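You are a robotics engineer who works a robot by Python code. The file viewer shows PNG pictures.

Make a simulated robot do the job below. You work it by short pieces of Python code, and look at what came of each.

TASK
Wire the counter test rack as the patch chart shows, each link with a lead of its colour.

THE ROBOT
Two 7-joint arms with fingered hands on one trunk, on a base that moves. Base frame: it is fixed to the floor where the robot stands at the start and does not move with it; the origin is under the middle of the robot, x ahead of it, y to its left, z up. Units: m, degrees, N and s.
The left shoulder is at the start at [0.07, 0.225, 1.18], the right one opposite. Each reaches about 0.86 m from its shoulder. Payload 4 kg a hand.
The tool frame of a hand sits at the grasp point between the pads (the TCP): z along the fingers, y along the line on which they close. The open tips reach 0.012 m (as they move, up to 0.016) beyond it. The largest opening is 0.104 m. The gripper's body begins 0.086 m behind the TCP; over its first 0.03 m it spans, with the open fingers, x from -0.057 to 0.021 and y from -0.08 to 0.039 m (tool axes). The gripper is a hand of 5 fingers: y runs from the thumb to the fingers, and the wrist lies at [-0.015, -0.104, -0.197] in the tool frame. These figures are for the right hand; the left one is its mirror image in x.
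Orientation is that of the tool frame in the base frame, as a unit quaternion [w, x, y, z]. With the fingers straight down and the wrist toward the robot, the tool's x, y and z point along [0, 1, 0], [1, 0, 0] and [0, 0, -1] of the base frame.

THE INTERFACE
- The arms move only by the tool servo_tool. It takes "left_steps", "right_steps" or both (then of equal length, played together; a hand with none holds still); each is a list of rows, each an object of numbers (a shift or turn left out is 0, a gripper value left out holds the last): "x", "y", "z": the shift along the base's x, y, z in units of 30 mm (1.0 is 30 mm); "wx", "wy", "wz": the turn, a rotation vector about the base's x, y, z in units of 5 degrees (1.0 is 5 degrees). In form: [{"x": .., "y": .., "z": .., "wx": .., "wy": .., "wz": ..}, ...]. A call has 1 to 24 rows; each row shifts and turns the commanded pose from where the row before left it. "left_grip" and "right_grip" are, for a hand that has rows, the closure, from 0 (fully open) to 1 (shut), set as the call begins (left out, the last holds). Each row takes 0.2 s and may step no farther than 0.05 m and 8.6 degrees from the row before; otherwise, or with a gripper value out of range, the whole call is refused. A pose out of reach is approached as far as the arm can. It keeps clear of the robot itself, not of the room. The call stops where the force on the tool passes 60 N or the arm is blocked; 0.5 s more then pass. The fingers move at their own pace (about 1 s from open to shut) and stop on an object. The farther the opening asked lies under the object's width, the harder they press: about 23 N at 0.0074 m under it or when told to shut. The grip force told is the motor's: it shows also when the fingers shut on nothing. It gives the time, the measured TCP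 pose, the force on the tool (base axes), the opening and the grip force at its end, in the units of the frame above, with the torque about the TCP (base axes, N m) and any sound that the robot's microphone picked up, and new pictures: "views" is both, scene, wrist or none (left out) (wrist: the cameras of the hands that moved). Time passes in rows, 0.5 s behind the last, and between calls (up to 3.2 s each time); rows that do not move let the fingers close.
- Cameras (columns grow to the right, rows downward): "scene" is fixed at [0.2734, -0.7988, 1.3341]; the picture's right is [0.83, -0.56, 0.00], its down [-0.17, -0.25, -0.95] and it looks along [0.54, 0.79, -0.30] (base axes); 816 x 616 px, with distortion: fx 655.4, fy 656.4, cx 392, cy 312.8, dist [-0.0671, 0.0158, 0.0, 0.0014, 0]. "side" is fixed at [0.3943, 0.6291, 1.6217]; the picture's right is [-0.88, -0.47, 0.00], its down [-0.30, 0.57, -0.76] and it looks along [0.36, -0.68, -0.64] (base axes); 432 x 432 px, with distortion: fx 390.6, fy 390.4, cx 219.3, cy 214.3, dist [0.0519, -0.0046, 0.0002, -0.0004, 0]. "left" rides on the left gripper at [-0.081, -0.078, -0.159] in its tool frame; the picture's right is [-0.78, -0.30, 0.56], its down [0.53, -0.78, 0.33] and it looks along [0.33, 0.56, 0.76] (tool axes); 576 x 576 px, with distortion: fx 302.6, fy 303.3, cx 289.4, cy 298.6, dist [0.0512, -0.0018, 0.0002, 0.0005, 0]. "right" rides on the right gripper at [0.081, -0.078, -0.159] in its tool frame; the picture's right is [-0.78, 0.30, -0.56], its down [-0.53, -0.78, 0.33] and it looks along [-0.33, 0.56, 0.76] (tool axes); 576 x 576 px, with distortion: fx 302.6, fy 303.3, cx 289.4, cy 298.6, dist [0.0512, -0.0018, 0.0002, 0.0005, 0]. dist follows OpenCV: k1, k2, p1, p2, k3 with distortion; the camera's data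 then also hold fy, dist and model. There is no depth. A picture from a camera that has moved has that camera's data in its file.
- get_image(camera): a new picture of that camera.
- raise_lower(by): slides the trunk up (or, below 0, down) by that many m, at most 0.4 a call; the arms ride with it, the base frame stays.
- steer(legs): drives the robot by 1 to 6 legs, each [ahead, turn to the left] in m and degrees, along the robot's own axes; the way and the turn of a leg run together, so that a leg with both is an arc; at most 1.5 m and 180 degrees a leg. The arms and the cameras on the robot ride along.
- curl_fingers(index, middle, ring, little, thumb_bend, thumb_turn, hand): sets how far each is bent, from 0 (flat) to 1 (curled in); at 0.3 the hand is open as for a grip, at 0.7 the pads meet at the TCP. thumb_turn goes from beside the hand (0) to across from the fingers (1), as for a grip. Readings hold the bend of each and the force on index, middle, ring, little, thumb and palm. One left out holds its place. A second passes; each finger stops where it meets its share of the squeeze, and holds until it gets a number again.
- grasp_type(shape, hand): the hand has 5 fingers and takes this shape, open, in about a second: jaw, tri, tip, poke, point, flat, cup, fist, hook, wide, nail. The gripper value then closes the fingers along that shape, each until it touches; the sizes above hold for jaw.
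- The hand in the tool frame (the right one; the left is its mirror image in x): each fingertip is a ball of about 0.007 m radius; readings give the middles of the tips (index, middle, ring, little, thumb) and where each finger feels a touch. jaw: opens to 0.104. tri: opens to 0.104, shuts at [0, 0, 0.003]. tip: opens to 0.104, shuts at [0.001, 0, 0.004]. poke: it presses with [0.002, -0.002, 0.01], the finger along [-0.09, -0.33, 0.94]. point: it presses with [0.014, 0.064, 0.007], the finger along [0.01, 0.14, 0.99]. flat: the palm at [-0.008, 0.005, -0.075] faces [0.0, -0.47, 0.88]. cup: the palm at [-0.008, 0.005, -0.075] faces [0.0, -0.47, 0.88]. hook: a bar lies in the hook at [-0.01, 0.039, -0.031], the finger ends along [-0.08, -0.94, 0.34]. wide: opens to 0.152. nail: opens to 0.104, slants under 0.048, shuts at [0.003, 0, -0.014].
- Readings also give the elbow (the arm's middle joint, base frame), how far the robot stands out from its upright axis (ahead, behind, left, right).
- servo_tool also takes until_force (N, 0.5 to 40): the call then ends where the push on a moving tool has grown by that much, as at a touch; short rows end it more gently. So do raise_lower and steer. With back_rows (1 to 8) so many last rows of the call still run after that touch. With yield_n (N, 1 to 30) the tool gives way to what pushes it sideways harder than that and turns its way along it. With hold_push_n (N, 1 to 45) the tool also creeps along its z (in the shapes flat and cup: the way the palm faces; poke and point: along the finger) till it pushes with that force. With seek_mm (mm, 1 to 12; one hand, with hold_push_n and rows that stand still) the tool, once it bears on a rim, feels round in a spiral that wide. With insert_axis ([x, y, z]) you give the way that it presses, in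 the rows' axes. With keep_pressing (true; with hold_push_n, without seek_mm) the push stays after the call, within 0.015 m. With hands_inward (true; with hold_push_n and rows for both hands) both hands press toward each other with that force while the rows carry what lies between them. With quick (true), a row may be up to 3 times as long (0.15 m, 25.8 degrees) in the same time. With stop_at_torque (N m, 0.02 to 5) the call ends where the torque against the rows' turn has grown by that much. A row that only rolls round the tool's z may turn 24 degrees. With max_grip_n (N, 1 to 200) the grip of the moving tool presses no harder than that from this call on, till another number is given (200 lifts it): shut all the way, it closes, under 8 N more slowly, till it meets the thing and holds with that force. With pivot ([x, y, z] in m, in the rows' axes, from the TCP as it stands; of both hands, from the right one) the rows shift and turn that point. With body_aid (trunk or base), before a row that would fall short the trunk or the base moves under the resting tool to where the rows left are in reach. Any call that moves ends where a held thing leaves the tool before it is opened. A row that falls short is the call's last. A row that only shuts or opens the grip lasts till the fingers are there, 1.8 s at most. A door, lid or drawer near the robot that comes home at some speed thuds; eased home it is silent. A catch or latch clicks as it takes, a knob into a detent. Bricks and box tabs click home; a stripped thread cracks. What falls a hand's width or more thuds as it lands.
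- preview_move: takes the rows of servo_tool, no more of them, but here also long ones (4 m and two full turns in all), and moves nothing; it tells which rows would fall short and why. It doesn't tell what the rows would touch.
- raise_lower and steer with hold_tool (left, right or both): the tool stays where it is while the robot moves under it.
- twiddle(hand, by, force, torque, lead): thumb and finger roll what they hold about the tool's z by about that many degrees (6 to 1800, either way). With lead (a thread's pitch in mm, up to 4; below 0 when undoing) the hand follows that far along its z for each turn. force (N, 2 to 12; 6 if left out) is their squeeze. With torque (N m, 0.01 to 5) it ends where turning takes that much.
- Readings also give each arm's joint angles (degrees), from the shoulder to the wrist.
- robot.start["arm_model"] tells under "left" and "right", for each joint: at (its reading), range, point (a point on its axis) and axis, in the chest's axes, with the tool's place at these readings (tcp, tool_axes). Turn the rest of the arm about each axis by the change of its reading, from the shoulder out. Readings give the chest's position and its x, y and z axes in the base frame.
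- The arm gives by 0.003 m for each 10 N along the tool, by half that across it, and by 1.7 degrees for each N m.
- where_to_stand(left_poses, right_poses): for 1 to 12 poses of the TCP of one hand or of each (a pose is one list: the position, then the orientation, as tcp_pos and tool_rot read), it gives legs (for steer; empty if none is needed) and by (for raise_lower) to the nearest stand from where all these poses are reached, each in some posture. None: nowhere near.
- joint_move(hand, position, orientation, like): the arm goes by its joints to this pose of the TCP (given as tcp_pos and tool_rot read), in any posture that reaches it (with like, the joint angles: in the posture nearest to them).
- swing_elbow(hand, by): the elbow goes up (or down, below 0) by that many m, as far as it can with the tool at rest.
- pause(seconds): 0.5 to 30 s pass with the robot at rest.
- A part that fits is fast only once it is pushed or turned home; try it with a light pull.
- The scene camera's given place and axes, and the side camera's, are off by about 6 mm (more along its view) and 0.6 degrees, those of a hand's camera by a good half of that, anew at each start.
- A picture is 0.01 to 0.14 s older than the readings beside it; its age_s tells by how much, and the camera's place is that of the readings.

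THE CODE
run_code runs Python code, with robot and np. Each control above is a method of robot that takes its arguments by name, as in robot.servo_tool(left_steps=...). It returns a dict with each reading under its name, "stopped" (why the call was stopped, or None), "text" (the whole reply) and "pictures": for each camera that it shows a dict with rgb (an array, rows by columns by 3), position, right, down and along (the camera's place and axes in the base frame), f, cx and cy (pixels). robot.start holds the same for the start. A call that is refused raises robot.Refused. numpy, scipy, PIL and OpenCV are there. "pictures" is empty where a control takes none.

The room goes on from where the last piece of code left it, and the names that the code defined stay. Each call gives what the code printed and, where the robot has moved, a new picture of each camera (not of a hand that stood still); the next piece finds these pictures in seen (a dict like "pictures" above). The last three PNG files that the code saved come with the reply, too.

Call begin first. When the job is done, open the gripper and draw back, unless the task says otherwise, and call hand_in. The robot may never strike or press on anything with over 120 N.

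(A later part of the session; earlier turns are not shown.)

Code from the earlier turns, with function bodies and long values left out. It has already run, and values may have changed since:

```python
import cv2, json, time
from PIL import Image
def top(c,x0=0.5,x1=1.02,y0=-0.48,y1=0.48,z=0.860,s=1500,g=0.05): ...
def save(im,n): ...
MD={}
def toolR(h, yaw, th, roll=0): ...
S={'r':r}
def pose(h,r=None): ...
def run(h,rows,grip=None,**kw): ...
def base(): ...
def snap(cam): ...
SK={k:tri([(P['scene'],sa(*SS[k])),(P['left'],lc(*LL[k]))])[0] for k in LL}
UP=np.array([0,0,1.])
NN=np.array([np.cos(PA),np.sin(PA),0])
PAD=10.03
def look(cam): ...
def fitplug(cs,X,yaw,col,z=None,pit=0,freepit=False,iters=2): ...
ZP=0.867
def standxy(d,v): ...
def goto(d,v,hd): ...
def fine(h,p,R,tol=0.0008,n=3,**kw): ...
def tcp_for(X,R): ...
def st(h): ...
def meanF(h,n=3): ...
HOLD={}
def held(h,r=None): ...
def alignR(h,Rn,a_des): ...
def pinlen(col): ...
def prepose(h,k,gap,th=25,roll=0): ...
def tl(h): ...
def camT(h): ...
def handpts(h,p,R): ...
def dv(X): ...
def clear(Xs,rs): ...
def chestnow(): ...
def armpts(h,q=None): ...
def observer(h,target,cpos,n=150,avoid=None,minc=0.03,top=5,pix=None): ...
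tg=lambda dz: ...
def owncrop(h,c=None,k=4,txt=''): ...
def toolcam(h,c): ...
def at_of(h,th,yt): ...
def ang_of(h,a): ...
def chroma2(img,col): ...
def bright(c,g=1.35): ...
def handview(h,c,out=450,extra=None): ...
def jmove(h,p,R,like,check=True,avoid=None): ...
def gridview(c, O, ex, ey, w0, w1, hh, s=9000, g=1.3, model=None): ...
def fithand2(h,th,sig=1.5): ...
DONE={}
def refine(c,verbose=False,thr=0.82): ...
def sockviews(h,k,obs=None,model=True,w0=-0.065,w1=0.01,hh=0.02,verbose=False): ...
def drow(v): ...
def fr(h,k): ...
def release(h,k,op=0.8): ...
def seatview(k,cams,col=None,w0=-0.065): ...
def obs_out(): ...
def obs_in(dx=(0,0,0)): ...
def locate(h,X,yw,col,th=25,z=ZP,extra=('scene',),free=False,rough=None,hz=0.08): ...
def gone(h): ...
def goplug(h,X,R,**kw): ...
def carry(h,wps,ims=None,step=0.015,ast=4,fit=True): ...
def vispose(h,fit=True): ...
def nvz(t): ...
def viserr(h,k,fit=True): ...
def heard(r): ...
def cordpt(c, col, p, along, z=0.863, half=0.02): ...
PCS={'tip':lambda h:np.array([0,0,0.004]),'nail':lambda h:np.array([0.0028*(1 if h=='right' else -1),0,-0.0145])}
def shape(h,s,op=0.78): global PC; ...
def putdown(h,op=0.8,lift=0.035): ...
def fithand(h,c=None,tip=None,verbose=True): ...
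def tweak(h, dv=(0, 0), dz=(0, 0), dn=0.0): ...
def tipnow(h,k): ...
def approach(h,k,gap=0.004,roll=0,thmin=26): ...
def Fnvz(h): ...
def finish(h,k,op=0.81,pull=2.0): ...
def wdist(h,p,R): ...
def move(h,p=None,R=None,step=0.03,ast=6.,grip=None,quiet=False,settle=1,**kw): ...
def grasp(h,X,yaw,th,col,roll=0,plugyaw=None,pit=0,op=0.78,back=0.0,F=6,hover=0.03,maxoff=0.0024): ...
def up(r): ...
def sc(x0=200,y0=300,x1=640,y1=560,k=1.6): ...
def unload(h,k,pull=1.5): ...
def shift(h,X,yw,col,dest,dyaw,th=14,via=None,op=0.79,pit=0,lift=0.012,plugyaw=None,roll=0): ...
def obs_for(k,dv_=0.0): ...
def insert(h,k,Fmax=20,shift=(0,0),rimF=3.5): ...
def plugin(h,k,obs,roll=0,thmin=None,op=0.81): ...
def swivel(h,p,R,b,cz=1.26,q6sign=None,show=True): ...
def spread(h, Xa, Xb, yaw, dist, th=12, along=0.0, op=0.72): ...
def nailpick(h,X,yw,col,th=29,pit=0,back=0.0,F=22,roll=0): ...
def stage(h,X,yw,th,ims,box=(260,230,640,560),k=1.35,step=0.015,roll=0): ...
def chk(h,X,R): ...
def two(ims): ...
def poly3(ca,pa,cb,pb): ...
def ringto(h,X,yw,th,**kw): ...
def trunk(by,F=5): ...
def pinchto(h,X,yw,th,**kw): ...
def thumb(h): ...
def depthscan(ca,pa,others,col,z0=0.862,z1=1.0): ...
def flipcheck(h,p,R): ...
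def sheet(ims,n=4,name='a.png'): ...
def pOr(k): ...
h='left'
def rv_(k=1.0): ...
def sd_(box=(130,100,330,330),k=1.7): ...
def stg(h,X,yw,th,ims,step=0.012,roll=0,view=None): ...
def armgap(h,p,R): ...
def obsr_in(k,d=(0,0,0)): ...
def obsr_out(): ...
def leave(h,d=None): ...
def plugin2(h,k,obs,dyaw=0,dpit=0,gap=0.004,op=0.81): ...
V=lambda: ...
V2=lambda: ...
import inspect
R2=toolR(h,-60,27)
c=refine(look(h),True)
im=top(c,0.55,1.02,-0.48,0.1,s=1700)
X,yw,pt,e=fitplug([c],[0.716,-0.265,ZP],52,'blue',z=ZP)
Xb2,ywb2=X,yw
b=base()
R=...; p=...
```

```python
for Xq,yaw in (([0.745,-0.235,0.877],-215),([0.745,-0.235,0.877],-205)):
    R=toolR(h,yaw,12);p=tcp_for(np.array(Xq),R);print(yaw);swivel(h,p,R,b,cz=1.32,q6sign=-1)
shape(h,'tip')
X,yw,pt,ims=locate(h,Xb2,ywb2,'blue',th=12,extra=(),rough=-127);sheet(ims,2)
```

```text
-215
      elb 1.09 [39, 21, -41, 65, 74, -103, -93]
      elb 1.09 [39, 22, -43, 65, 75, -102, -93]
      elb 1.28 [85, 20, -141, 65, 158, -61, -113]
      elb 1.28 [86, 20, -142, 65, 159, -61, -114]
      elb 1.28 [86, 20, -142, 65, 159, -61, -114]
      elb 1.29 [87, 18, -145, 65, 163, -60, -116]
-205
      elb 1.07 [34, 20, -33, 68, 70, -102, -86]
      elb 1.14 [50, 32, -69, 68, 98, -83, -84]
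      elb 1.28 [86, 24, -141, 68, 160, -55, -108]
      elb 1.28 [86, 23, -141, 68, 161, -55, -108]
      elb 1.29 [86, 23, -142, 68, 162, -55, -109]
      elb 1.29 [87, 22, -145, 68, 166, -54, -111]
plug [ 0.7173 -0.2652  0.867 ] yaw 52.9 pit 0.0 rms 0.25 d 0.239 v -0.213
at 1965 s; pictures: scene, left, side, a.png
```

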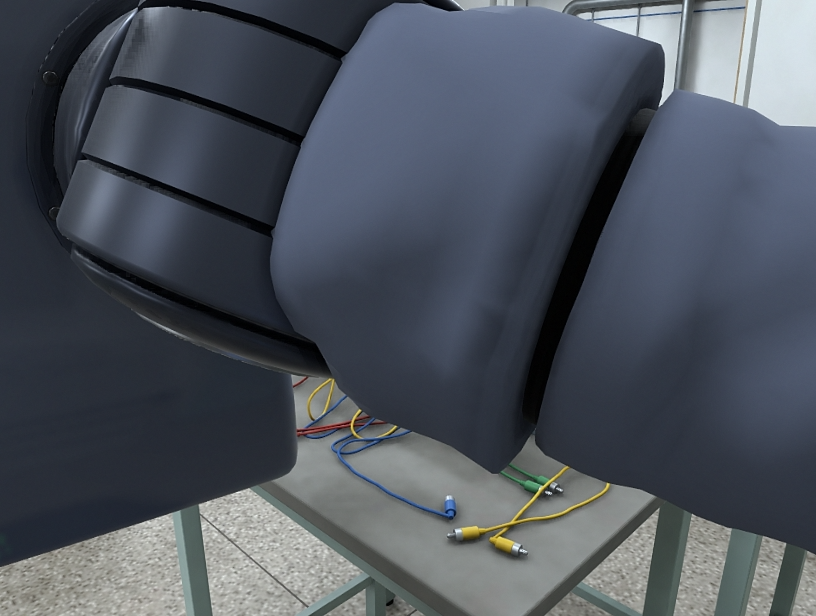

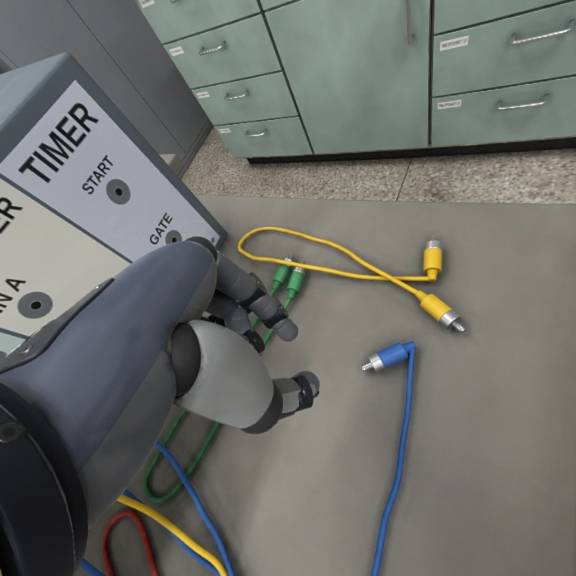

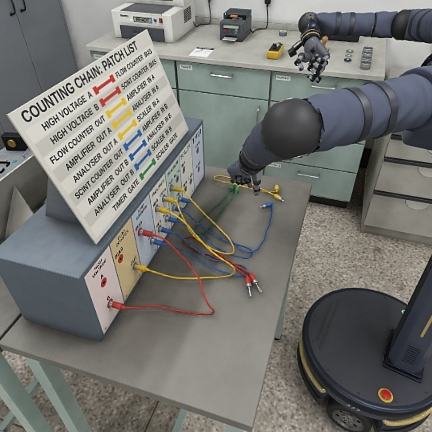

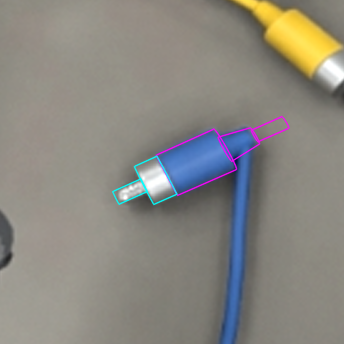

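```python
res=shift(h,X,yw-180,'blue',[0.735,-0.245],-205,th=12,plugyaw=yw,via=[([0.725,-0.255,0.882],-165)]);print(res)
```

```text
pinch-aim mm [-1.4 -0.7  3.5]
t 1972.2 gap 21.2 gF 0.2 ff [0.0, 0.1, 0.1, 0.0, 0.0] F [0.03, -0.45, 2.35] tips [0.2, 17.7, 4.4] [0.6, -19.7, 3.0] touch ['--', '--']
too high, not closing
None
at 1972 s; pictures: scene, left, side
```

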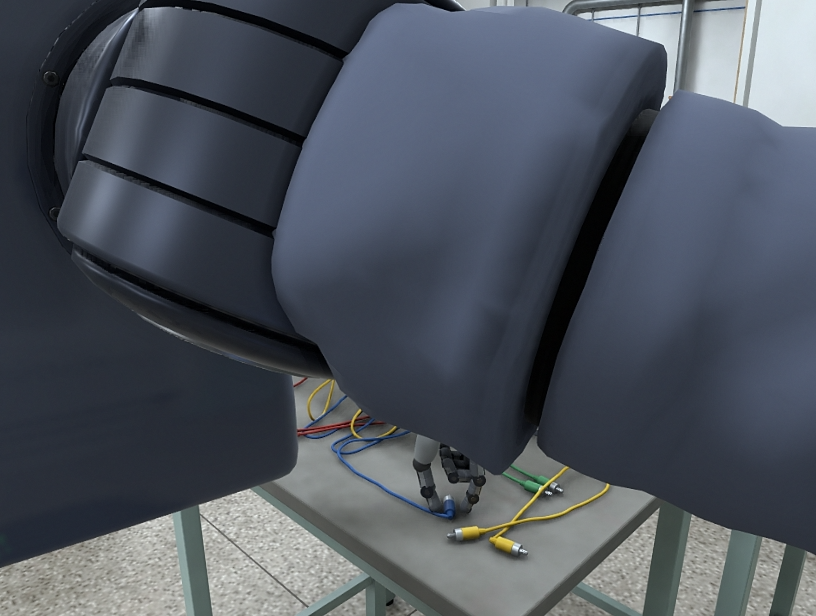

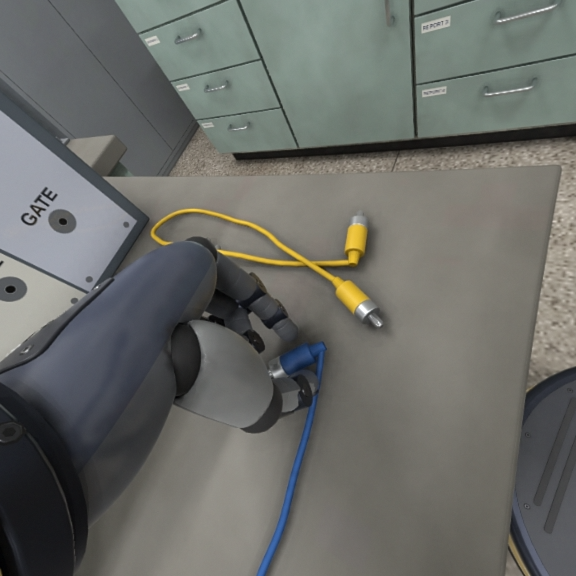

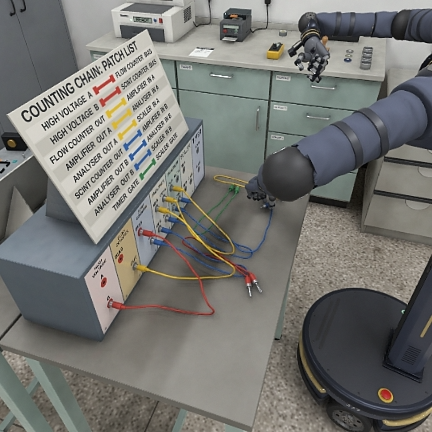

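```python
p,R=pose(h);print(np.round((p+np.array(S['r'][h+'_fingertips'])@R.T),4));print(S['r'][h+'_fingertips'],PCS['tip'](h));print(S['r']['text'][:2500])
```

```text
[[ 0.7301 -0.2766  0.8701]
 [ 0.724  -0.2479  0.919 ]
 [ 0.7324 -0.2324  0.9235]
 [ 0.7384 -0.2223  0.9273]
 [ 0.7007 -0.2534  0.8713]]
[[0.0002, 0.0177, 0.0044], [0.0088, -0.0043, -0.0475], [0.0249, -0.007, -0.0555], [0.0356, -0.0083, -0.0616], [0.0006, -0.0197, 0.003]] [0.    0.    0.004]
time_s: 1972.2
left_tcp_pos: [0.7164, -0.2653, 0.8744]
left_tool_rot: [0.048, 0.891, 0.441, -0.092]
left_force: [-0.6, 0.0, 2.6]
left_mean force: [0.03, -0.45, 2.35]
left_torque: [0.02, 0.1, -0.01]
left_finger_gap: 0.0212
left_finger_force: 0.2
left_shape: tip
left_bend: [0.6, 0.93, 0.95, 0.96, 0.61, 1.0]
left_finger forces: [0.0, 0.1, 0.1, 0.0, 0.0, 0.1]
left_fingertips: [[0.0002, 0.0177, 0.0044], [0.0088, -0.0043, -0.0475], [0.0249, -0.007, -0.0555], [0.0356, -0.0083, -0.0616], [0.0006, -0.0197, 0.003]]
left_joint angles: [68.3, 52.5, -113.9, 109.4, 31.6, -22.7, 58.8]
left_elbow: [0.5582, 0.0751, 1.2366]
right_tcp_pos: [0.7581, -0.6098, 1.15]
right_tool_rot: [-0.607, 0.648, -0.362, -0.284]
right_force: [-0.1, -0.1, -0.3]
right_mean force: [-0.02, 0.17, -0.07]
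right_torque: [-0.01, -0.02, 0.0]
right_finger_gap: 0.0206
right_finger_force: 0.0
right_shape: nail
right_bend: [0.72, 0.93, 0.95, 0.96, 0.5, 1.0]
right_finger forces: [0.0, 0.0, 0.1, 0.0, 0.1, 0.0]
right_fingertips: [[0.003, 0.0186, -0.0147], [-0.0082, -0.004, -0.0469], [-0.0249, -0.0066, -0.0551], [-0.0357, -0.0076, -0.0629], [0.0032, -0.0175, -0.0152]]
right_joint angles: [63.4, 58.5, -65.2, 82.9, 140.6, -97.0, 150.1]
right_elbow: [0.5245, -0.895, 1.2456]
left joints allow a turn about the tool's z of: [320.0, -150.0]
trunk travel left (down, up): [-0.82, 0.12]
robot x, y, heading: [0.2836, -0.3924, -0.7]
stands out: [0.592, 0.27, 0.552, 0.568]
chest position: [0.2886, -0.3972, 1.3248]
chest axes: [[0.9999, -0.0121, 0.0001], [0.0121, 0.9999, 0.0001], [-0.0001, -0.0001, 1.0]]
at 1972 s; pictures: none, as the robot has not moved
```

```python
a=seen['left']['rgb'][310:430,240:360] if 'left' in seen else snap('left')['rgb'][310:430,240:360]
b_=snap('scene')['rgb'][440:550,390:500]
sheet([cv2.resize(bright({'rgb':a},1.4)['rgb'] if False else np.clip(a*1.5,0,255).astype(np.uint8),(600,600),interpolation=cv2.INTER_CUBIC),cv2.resize(np.clip(b_*1.5,0,255).astype(np.uint8),(600,600),interpolation=cv2.INTER_CUBIC)],2)
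```

```text
at 1972 s; pictures: a.png
```

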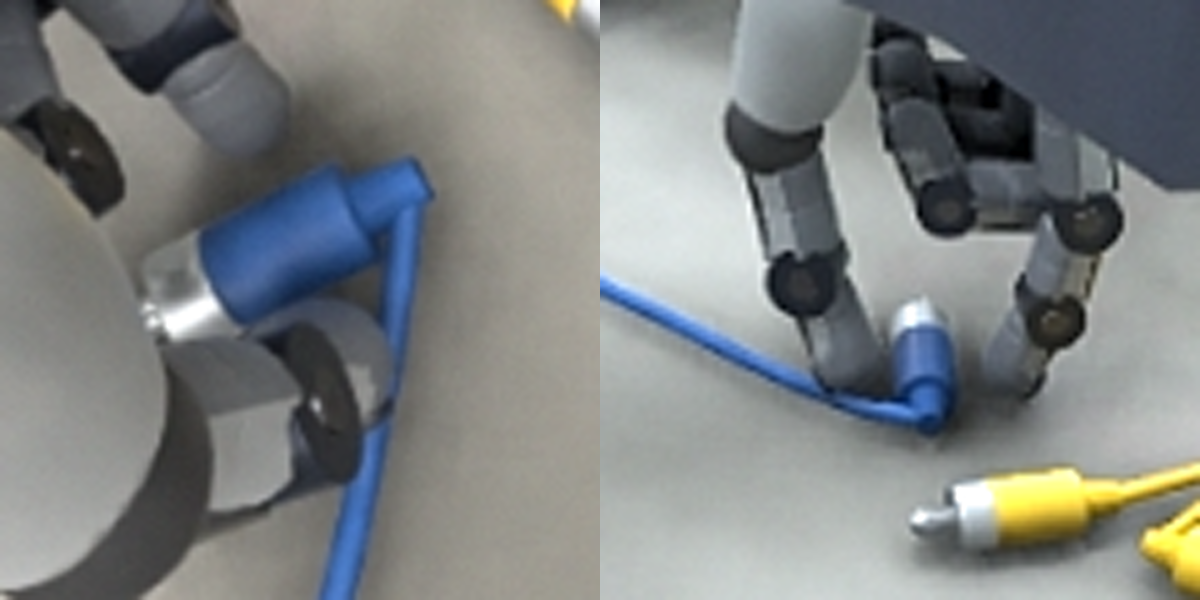

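```python
run(h,[drow(UP*0.006)]*2+[{}])
ok=grasp(h,X,yw-180,12,'blue',op=0.80,back=-0.0035,F=6,plugyaw=yw,maxoff=0.003,hover=0.018);print(ok)
if ok:
    ok=carry(h,[(X+UP*0.012,toolR(h,yw-180,12)),(np.array([0.725,-0.255,0.882]),toolR(h,-165,12)),(np.array([0.735,-0.245,0.877]),toolR(h,-205,12))],step=0.02,ast=6,fit=False)
    if ok: res=putdown(h);print(res)
```

```text
pinch-aim mm [ 0.1 -0.2  1.6]
t 1976.6 gap 22.5 gF 0.0 ff [0.0, 0.1, 0.0, 0.1, 2.4] F [-0.21, -0.07, 2.59] tips [-0.2, 16.6, 2.5] [-0.2, -17.7, 3.3] touch ['--', [6.4, -20.6, 11.2]]
t 1978.1 gap 8.9 gF 6.2 ff [5.7, 0.0, 0.0, 0.0, 7.9] F [-0.39, 0.23, 2.86] tips [-1.5, 10.8, 3.6] [0.4, -12.7, 2.9] touch [[0.4, 7.7, 4.8], [1.3, -9.0, 5.7]]
th -12.3 off 2.9
True
   at [ 0.719 -0.266  0.878] F [ 0.4 -0.5 -0.6] gF 3.1 gap 0.0074 q [70, 53, -114, 110, 34, -23, 57]
   at [ 0.724 -0.253  0.881] F [-0.5  0.  -0.6] gF 2.8 gap 0.0074 q [94, 35, -146, 93, -5, 20, 89]
   at [ 0.736 -0.249  0.878] F [ 0.6 -0.2 -0.2] gF 3.1 gap 0.0074 q [82, 30, -126, 74, -37, 57, 84]
(array([ 0.7359, -0.247 ,  0.8668]), np.float64(-24.861269436538553))
at 1988 s; pictures: scene, left, side
```

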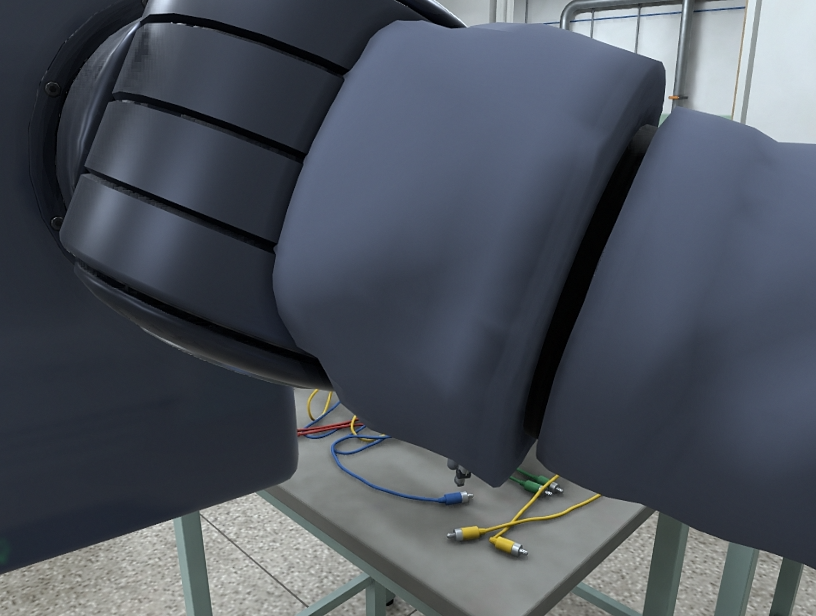

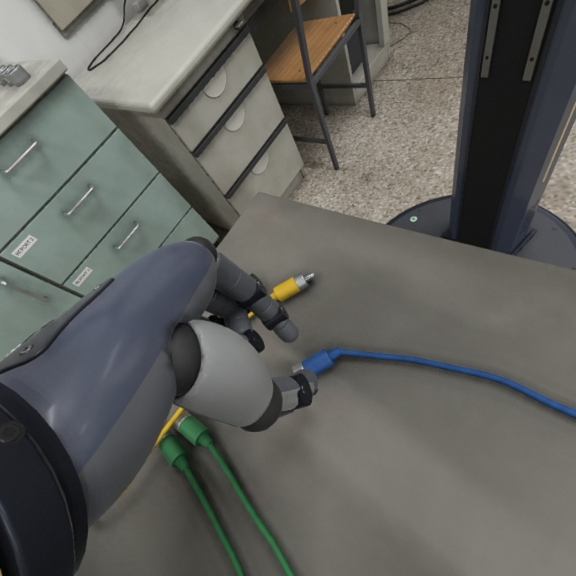

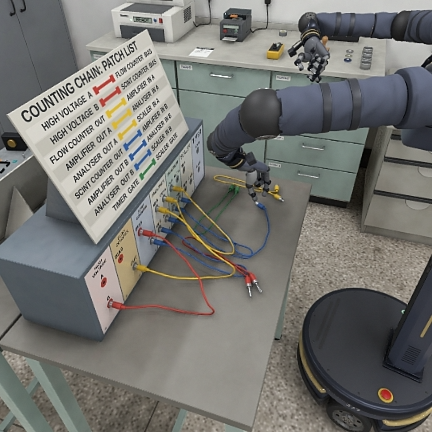

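```python
Xb2=res[0]
for yaw,th in ((-205,12),(-165,12),(-125,15),(-90,20)):
    R=toolR(h,yaw,th);p=np.array([0.72,-0.24,0.945]);print(armgap(h,p,R));move(h,p,R)
```

```text
(True, 0.315, 0.071, [92, 36, -128, 87, -38, 57, 91])
left at [ 0.7196 -0.2378  0.9435] err 2.7mm 0.2deg F [-0.1, -0.2, -0.1] q [91, 38, -126, 87, -41, 58, 92] elb z 1.31
(True, 0.334, 0.071, [97, 48, -135, 103, -42, 27, 122])
left at [ 0.72   -0.2424  0.9483] err 4.1mm 0.2deg F [0.6, -0.4, -0.6] q [94, 50, -129, 103, -49, 29, 127] elb z 1.32
(True, 0.351, 0.071, [102, 52, -144, 118, 25, -14, 83])
left at [ 0.7202 -0.2391  0.946 ] err 1.4mm 0.2deg F [0.2, 0.2, 0.1] q [2, 18, -2, 117, -134, 86, 167] elb z 1.01
(False, 0.34, 0.068, [-6, -14, 15, 127, -162, 86, 170])
left at [ 0.7207 -0.2396  0.944 ] err 1.3mm 4.7deg F [-0.3, 0.3, 0.1] q [-5, -10, 10, 126, -163, 87, 173] elb z 0.99
at 1997 s; pictures: scene, left, side
```

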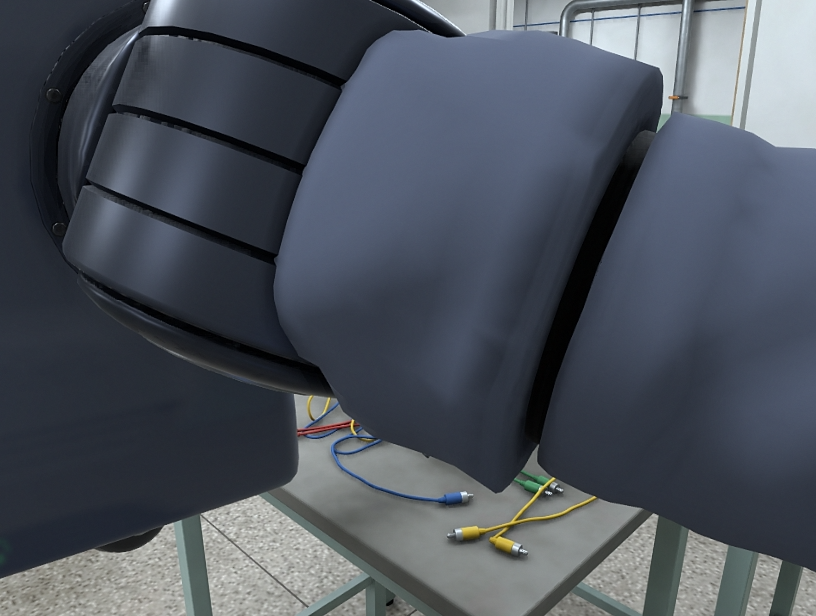

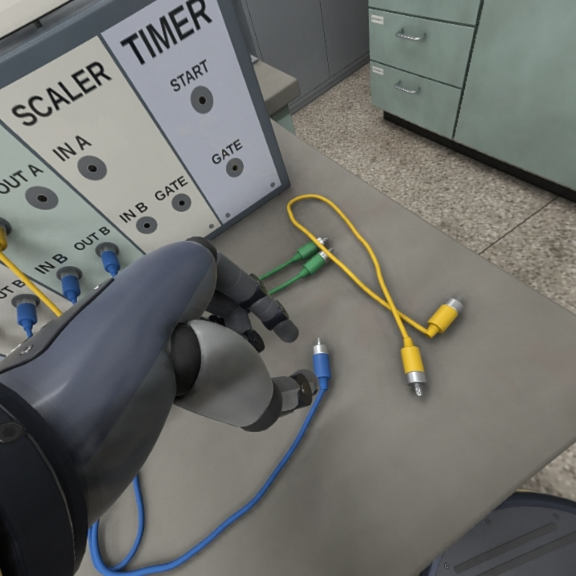

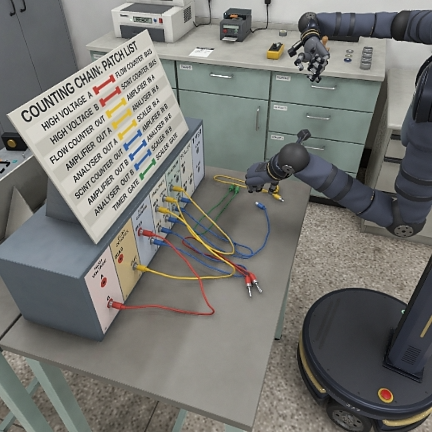

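```python
R=toolR(h,-165,12);p=np.array([0.72,-0.24,0.99]);move(h,p,R)
for i in range(2):
    r=up(robot.swing_elbow(hand=h,by=0.17));print(r[h+'_joint angles'],r[h+'_elbow'])
R=toolR(h,-115,20);p=np.array([0.73,-0.23,0.98]);swivel(h,p,R,base(),cz=1.32,q6sign=-1)
```

```text
left at [ 0.7197 -0.2378  0.9909] err 2.4mm 0.2deg F [-0.8, -0.3, 0.3] q [19, 25, -11, 107, -112, 102, 142] elb z 1.04
[53.1, 56.8, -68.4, 107.1, -82.1, 59.2, 147.6] [0.5261, 0.0934, 1.2089]
[107.3, 47.5, -140.5, 107.1, -37.1, 27.8, 121.6] [0.5903, 0.0626, 1.3734]
      elb 1.17 [27, 60, -47, 120, 60, -49, 30]
      elb 1.23 [50, 66, -75, 120, 60, -38, 39]
      elb 1.28 [76, 66, -106, 120, 57, -28, 50]
      elb 1.33 [99, 60, -133, 120, 46, -19, 69]
      elb 1.36 [107, 55, -145, 120, 29, -14, 90]
      elb 1.36 [107, 55, -145, 120, 29, -14, 90]
at 2004 s; pictures: scene, left, side
```

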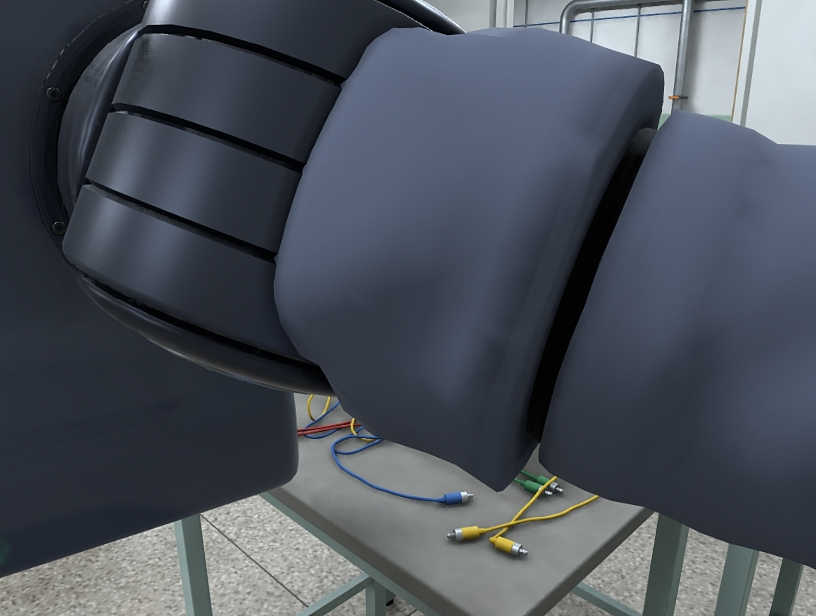

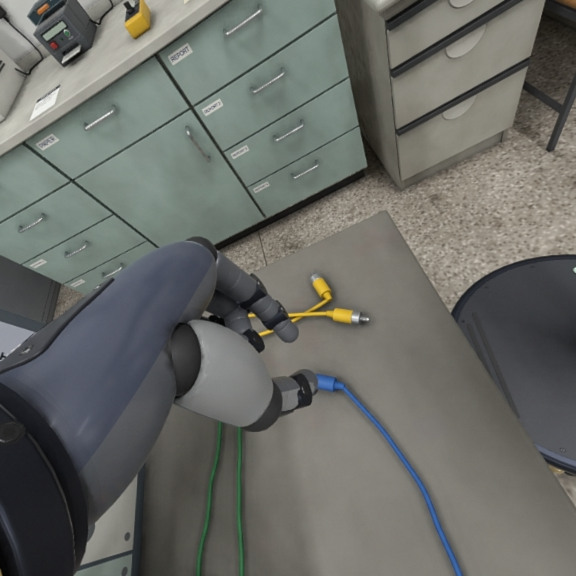

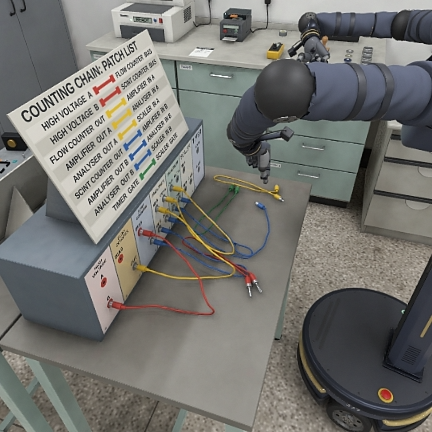

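```python
R=toolR(h,-100,22);p=np.array([0.73,-0.23,0.99]);r=jmove(h,p,R,[85,62,-115,122,35,-30,80],avoid=armpts('right'))
if r:
    shape(h,'nail')
    move(h,[0.72,-0.23,0.96],toolR(h,-60,27))
    X,yw,pt,ims=locate(h,[Xb2[0],Xb2[1],ZP],-25,'blue',th=27,extra=(),rough=-45);sheet(ims,2);print(S['r'][h+'_joint angles'])
```

```text
jmove ik True [  82.   67. -114.  126.   33.  -34.   86.] clear 0.116 other 0.285
left [0.7303, -0.2293, 0.9896] [79.4, 68.0, -110.1, 126.8, 34.2, -34.9, 83.6]
left at [ 0.7202 -0.2326  0.96  ] err 2.6mm 0.5deg F [-0.6, -0.3, -0.4] q [58, 59, -100, 134, 5, -73, 134] elb z 1.21
plug [ 0.7334 -0.2502  0.867 ] yaw -24.4 pit 0.0 rms 0.20 d 0.221 v -0.201
[49.4, 55.3, -98.9, 133.2, -0.8, -88.0, 146.4]
at 2013 s; pictures: scene, left, side, a.png
```

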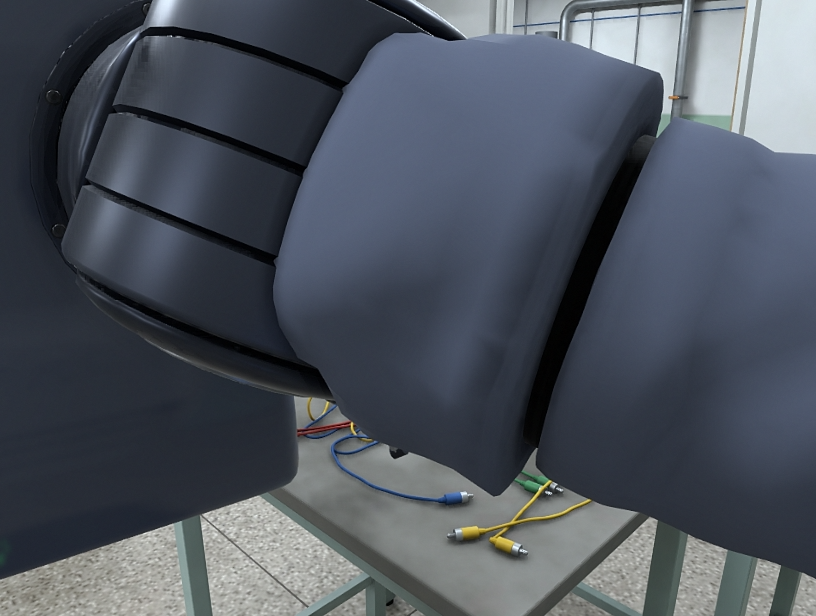

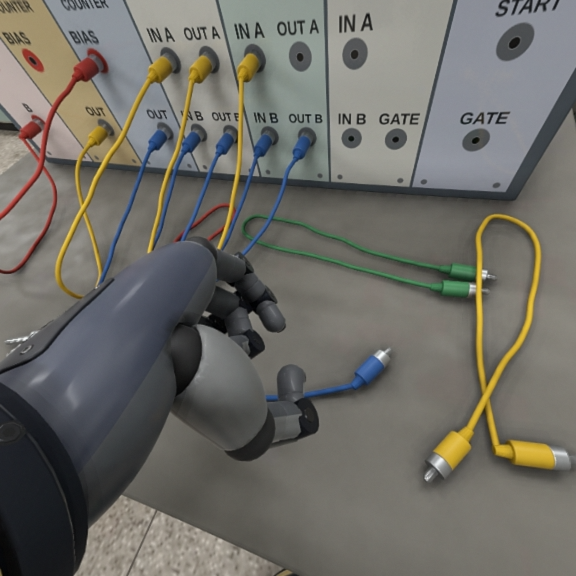

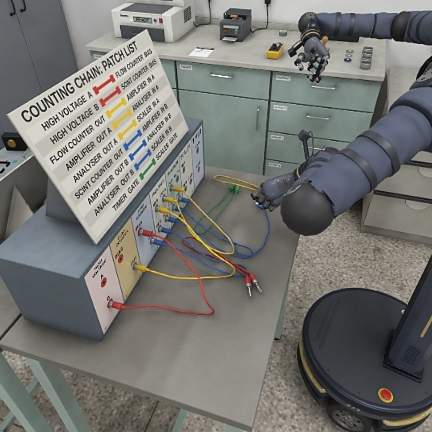

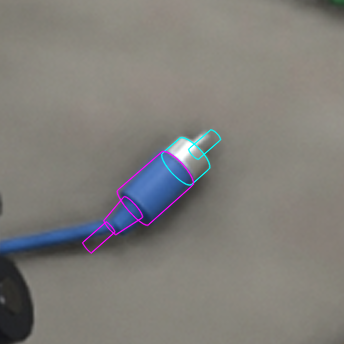

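```python
R=toolR(h,yw,27);print(armgap(h,tcp_for(X,R),R))
ok=nailpick(h,X,yw,'blue',th=27);print(ok)
if ok: sheet([owncrop(h,snap(h))],1)
```

```text
(True, 0.27, -0.01, [43, 33, -94, 109, 3, -99, 160])
pinch-aim mm [-0.9  0.7  1.9]
t 2019.5 gap 23.2 gF 0.1 ff [0.0, 0.0, 0.1, 0.0, 3.0] F [-0.19, -0.58, 2.51] tips [-3.1, 17.3, -13.9] [-3.0, -19.0, -14.5] touch ['--', [1.6, -21.2, -7.5]]
t 2021.0 gap 10.2 gF 6.1 ff [6.7, 0.0, 0.1, 0.1, 4.5] F [0.09, -0.06, 2.79] tips [-3.1, 10.4, -13.7] [-2.8, -14.1, -15.9] touch [[-2.6, 9.1, -11.5], [-2.0, -7.8, -15.1]]
th 27.3 off 0.0
   at [ 0.733 -0.25   0.883] F [ 0.1 -0.6  0.5] gF 2.7 gap 0.0099 q [35, 34, -84, 112, -2, -102, 152]
t 2022.9 gap 8.8 gF 9.2 ff [8.1, 0.0, 0.1, 0.1, 8.3] F [-0.11, 0.22, -0.22] tips [-4.3, 9.5, -14.0] [-3.0, -13.0, -16.2] touch [[-4.5, 6.1, -13.5], [-3.6, -7.7, -14.6]]
True
at 2023 s; pictures: scene, left, side, a.png
```

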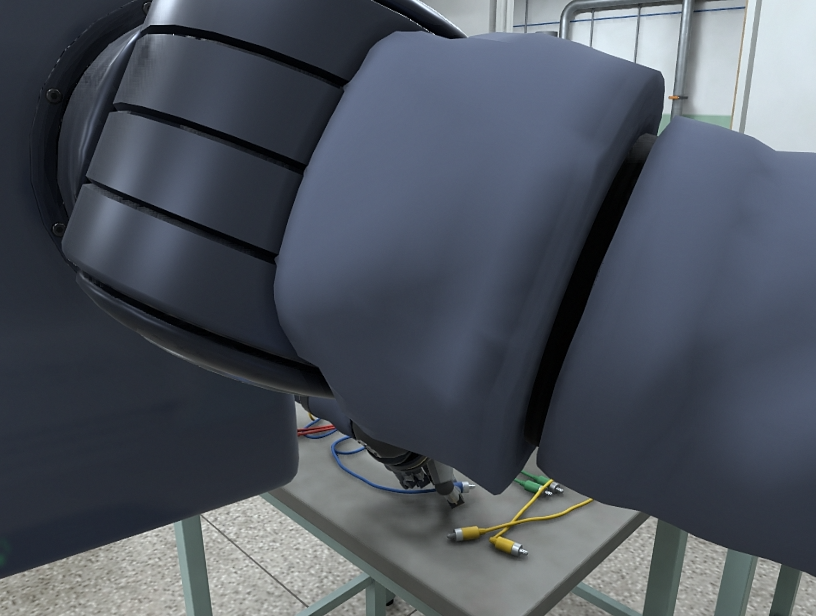

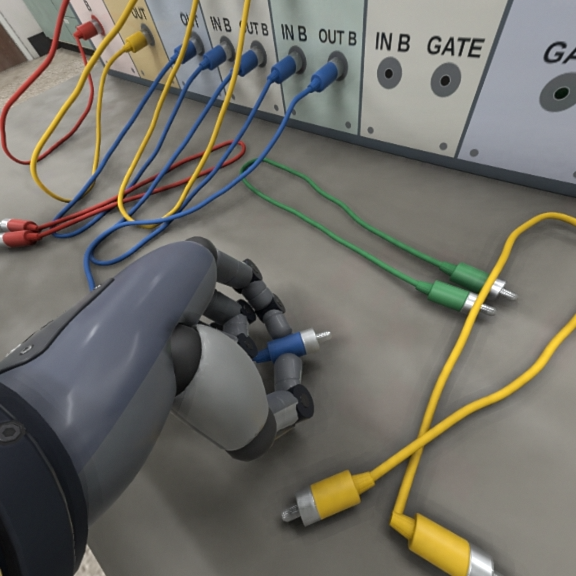

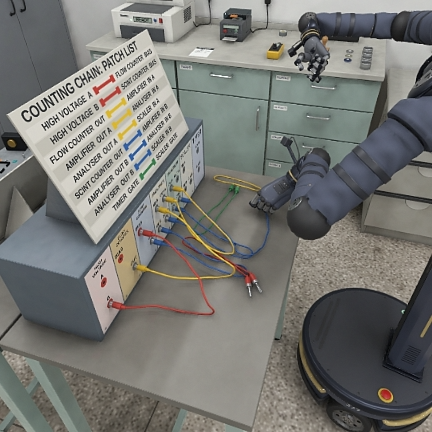

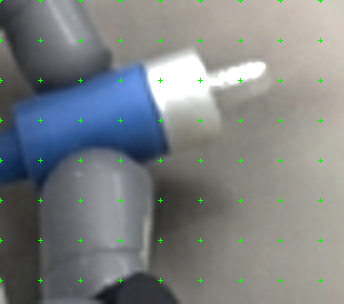

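```python
k='CIB';ims=[];th=HOLD[h]['th0']
Xe=SK[k]-NN*0.06
swivel(h,tcp_for(Xe,toolR(h,PAD,th)),toolR(h,PAD,th),base(),cz=1.32,q6sign=-1)
ok=stg(h,[0.77,-0.225,0.915],-22,th,ims) and stg(h,[0.83,-0.185,0.925],-8,th,ims) and stg(h,Xe,PAD,th,ims)
if ok and obsr_in(k): sheet(sockviews(h,k,'right',w0=-0.09),1)
```

```text
elb 1.07 [37, 17, -48, 79, -7, -107, 141]
      elb 1.11 [46, 23, -64, 79, 9, -107, 153]
      elb 1.16 [57, 26, -83, 79, 25, -103, 164]
      elb 1.20 [68, 25, -100, 79, 39, -98, 174]
      elb 1.24 [76, 23, -113, 79, 49, -92, 179]
      elb 1.26 [81, 21, -122, 79, 55, -88, -177]
clr 0.027 wd 0.39   at [ 0.772 -0.226  0.913] F [-0.9 -0.1  0.2] gF 9.5 gap 0.0087 q [38, 36, -79, 112, 2, -101, 148]
clr 0.037 wd 0.44   at [ 0.829 -0.185  0.923] F [-0.3 -0.1 -0.1] gF 9.9 gap 0.0087 q [42, 34, -72, 101, 8, -103, 150]
clr 0.038 wd 0.51   at [ 0.882 -0.163  0.926] F [-0.2  0.4 -0.1] gF 9.6 gap 0.0087 q [46, 24, -66, 81, 11, -107, 155]
(True, 0.089, 0.062, [55, 18, -74, 52, 128, -79, 140])
model tip n,v,z mm [-30.    0.1   1.1] yaw -0.0 pitch 0.3
at 2034 s; pictures: scene, right, left, side, a.png
```

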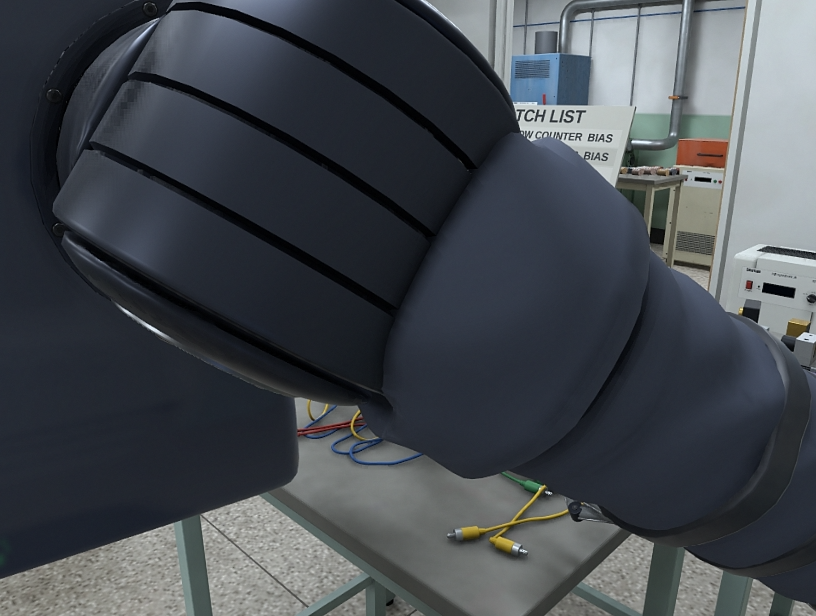

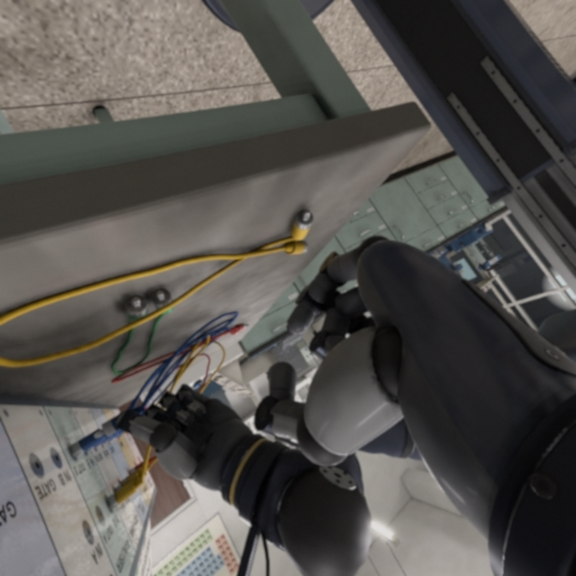

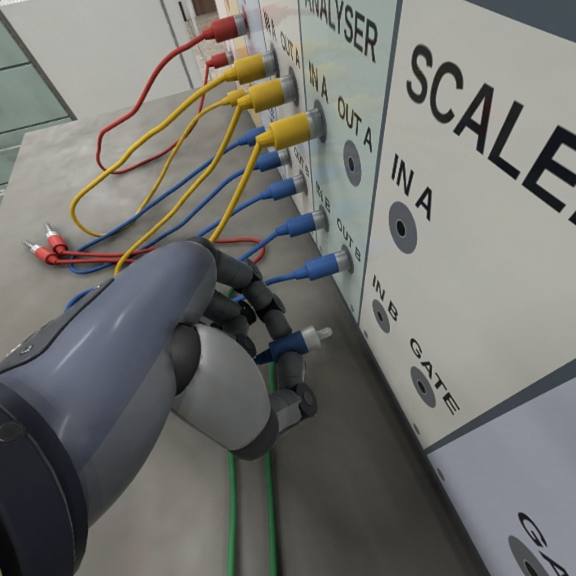

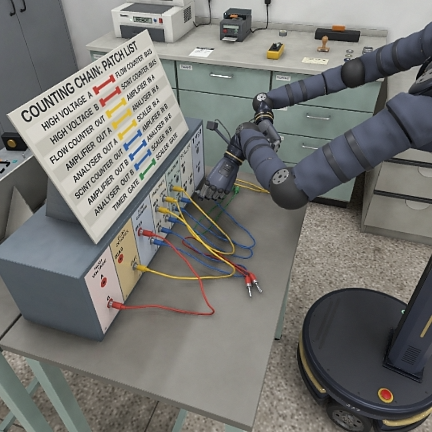

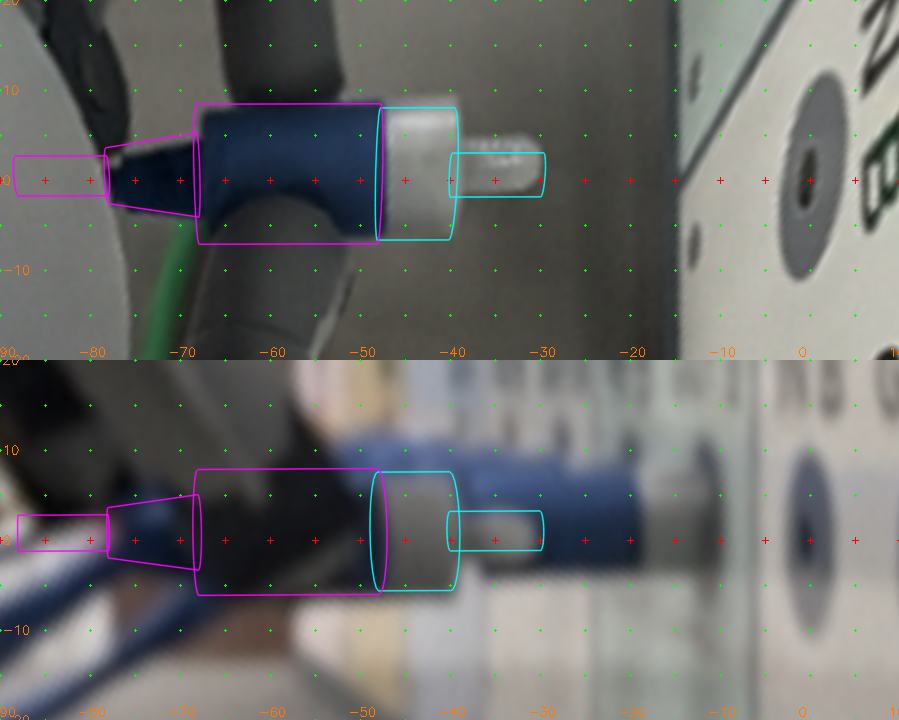

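```python
tweak(h,dv=(1.3,-0.2),dz=(-1.0,0.0),dn=-0.3)
ok=plugin2(h,k,'right',dyaw=0.5,dpit=0,op=0.82);print(ok)
```

```text
now th 28.6 yt 2.6 off 0.3 y -0.5
seated clearances [2, 4, 21, 41, 56, 56, 28, 77, 25, 35, 47, 77, 13]
model tip n,v,z mm [-3.1 -0.9  0.6] yaw 0.4 pitch 0.1
   >> heard: snap
-4.0(-0.4,0.6)/-0.3 -2.4(0.3,-1.1)/-0.1 -1.1(-1.5,-1.3)/0.7 1.3(0.5,-0.3)/1.4 2.8(0.7,-0.3)/2.7 3.2(0.9,-0.5)/3.0 3.5(0.7,0.2)/5.9 3.6(0.8,-0.1)/7.9 5.7(0.4,0.3)/9.4 6.6(1.4,0.3)/11.1 [8.8/9.3] [10.3/10.2]
snap True F [-10.2   2.   -0.2]
tip n,v,z [ 8.2  0.5 -0.9] F n,v,z [3.8 1.9 0.7] gF 23.1 gap 0.0082
t 2054.8 gap 19.4 gF 0.2 ff [0.6, 0.0, 0.0, 0.0, 0.0] F [0.04, 0.69, 0.17] tips [-3.3, 16.2, -14.5] [-2.3, -18.1, -14.5] touch [[0.0, 40.9, -21.6], '--']
True
at 2058 s; pictures: scene, left, side, a.png
```

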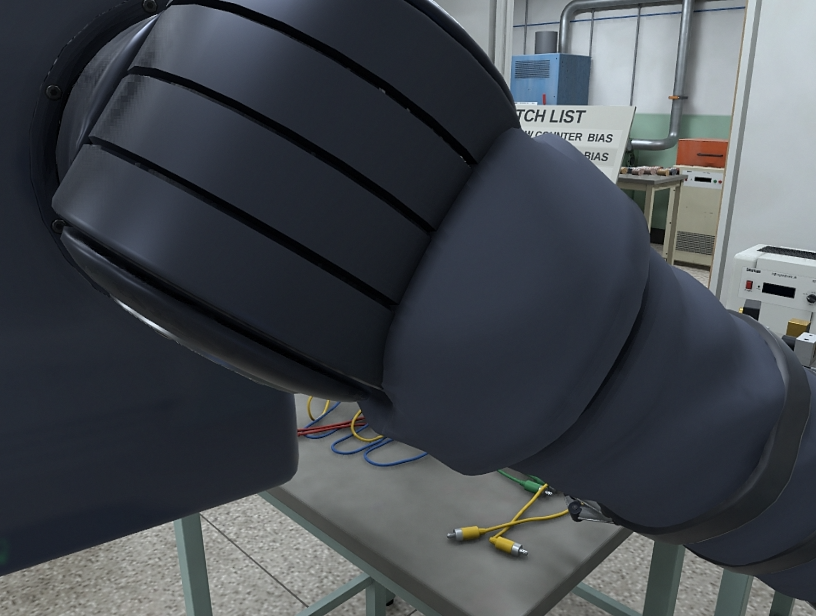

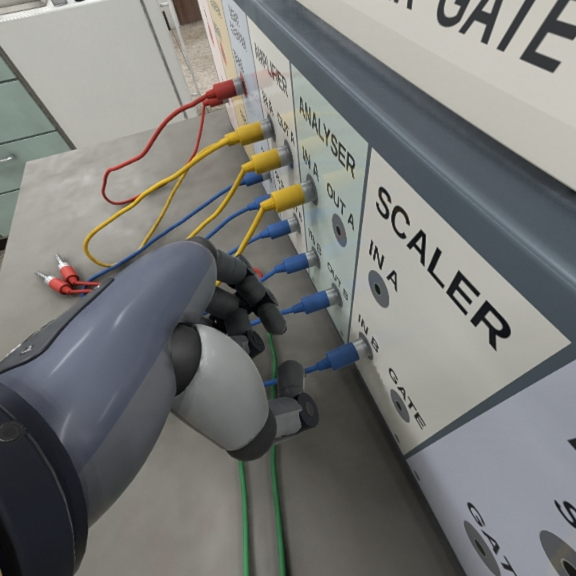

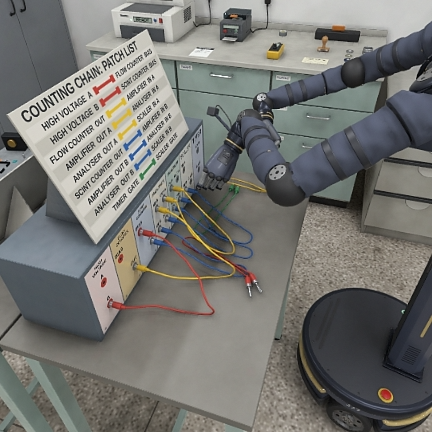

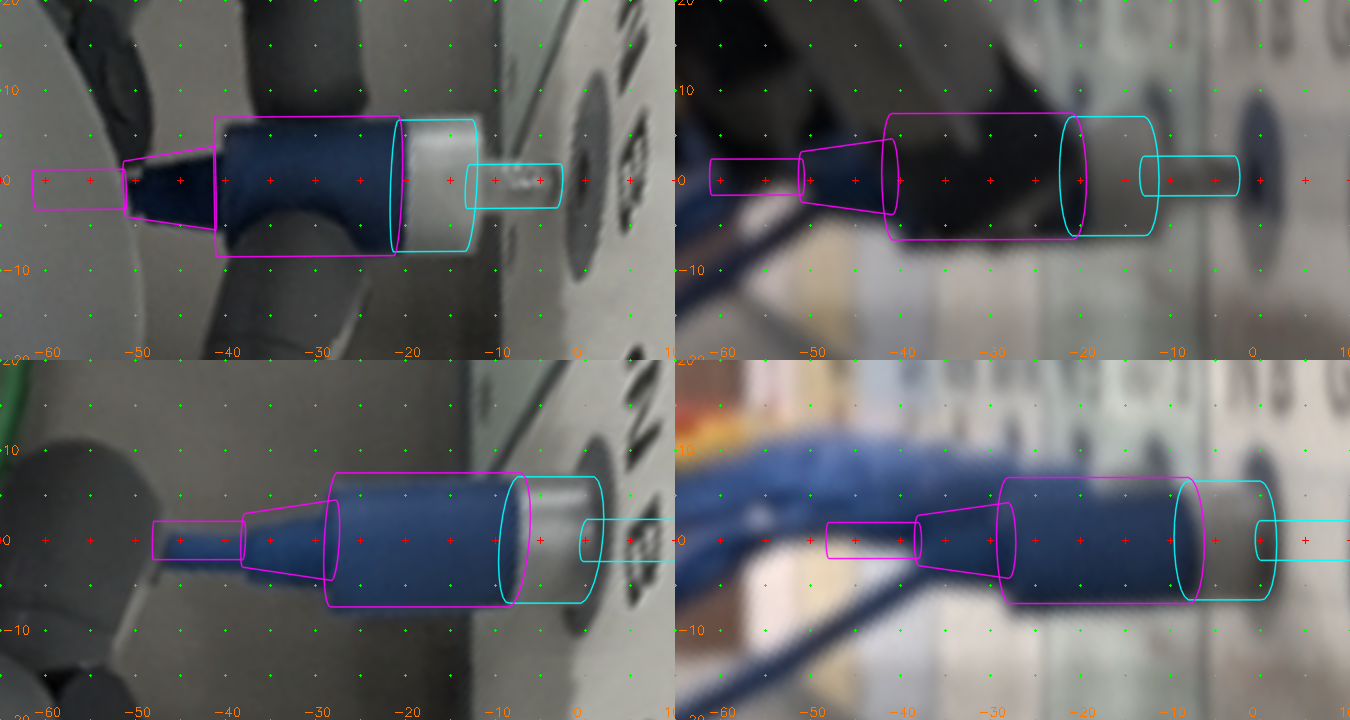

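```python
obsr_out(); leave(h)
move(h,[0.79,-0.22,0.975],toolR(h,-50,27),until_force=4)
move(h,[0.75,-0.24,0.97],toolR(h,-100,27),until_force=4)
c=refine(look(h),True);save(top(c,0.55,1.02,-0.48,0.0,s=1700),'a.png')
b=base()
for kk in ('NOA','CIA','TG'):
  for cz in (1.32,1.40):
    R=toolR(h,PAD,28);p=tcp_for(SK[kk]-NN*0.05,R);print(kk,cz,round(wdist(h,p,R),3));o=swivel(h,p,R,b,cz=cz,q6sign=-1,show=False);print('   ',[np.round(q).astype(int).tolist() for e,q in o[::2]])
```

```text
left at [ 0.7875 -0.2199  0.9761] err 2.7mm 0.3deg F [0.1, 0.0, 0.5] q [57, 53, -89, 125, 14, -79, 132] elb z 1.20
left at [ 0.7489 -0.2402  0.9684] err 2.0mm 0.6deg F [0.2, 0.7, 0.8] q [71, 65, -104, 119, 36, -28, 81] elb z 1.26
refine left ['NOA', 'CIA', 'TS', 'TG'] [-1.1  0.1  0.3] [0.05 0.   0.01] before 1.13 after 0.42
NOA 1.32 0.477
    [[40, 26, -46, 90, -1, -113, 137], [63, 36, -81, 90, 30, -107, 161], [85, 33, -114, 90, 51, -94, 176]]
NOA 1.4 0.477
    [[34, 22, -45, 80, -6, -102, 140], [56, 32, -83, 80, 25, -98, 163], [76, 29, -115, 80, 46, -88, 178]]
CIA 1.32 0.493
    [[36, 13, -36, 85, -17, -113, 129], [64, 28, -81, 85, 29, -109, 162], [84, 26, -112, 85, 53, -97, 177]]
CIA 1.4 0.493
    [[37, 16, -47, 75, -8, -104, 142], [57, 24, -83, 75, 24, -101, 164], [75, 22, -113, 75, 48, -90, 179]]
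TG 1.32 0.573
    [[44, -1, -51, 59, -11, -105, 146], [59, 6, -83, 59, 24, -103, 164], [73, 4, -110, 59, 51, -94, 176]]
TG 1.4 0.573
    [[43, -6, -50, 40, -15, -91, 152], [54, -2, -84, 40, 20, -90, 164], [63, -3, -111, 40, 47, -84, 173]]
at 2069 s; pictures: scene, right, left, side, a.png
```

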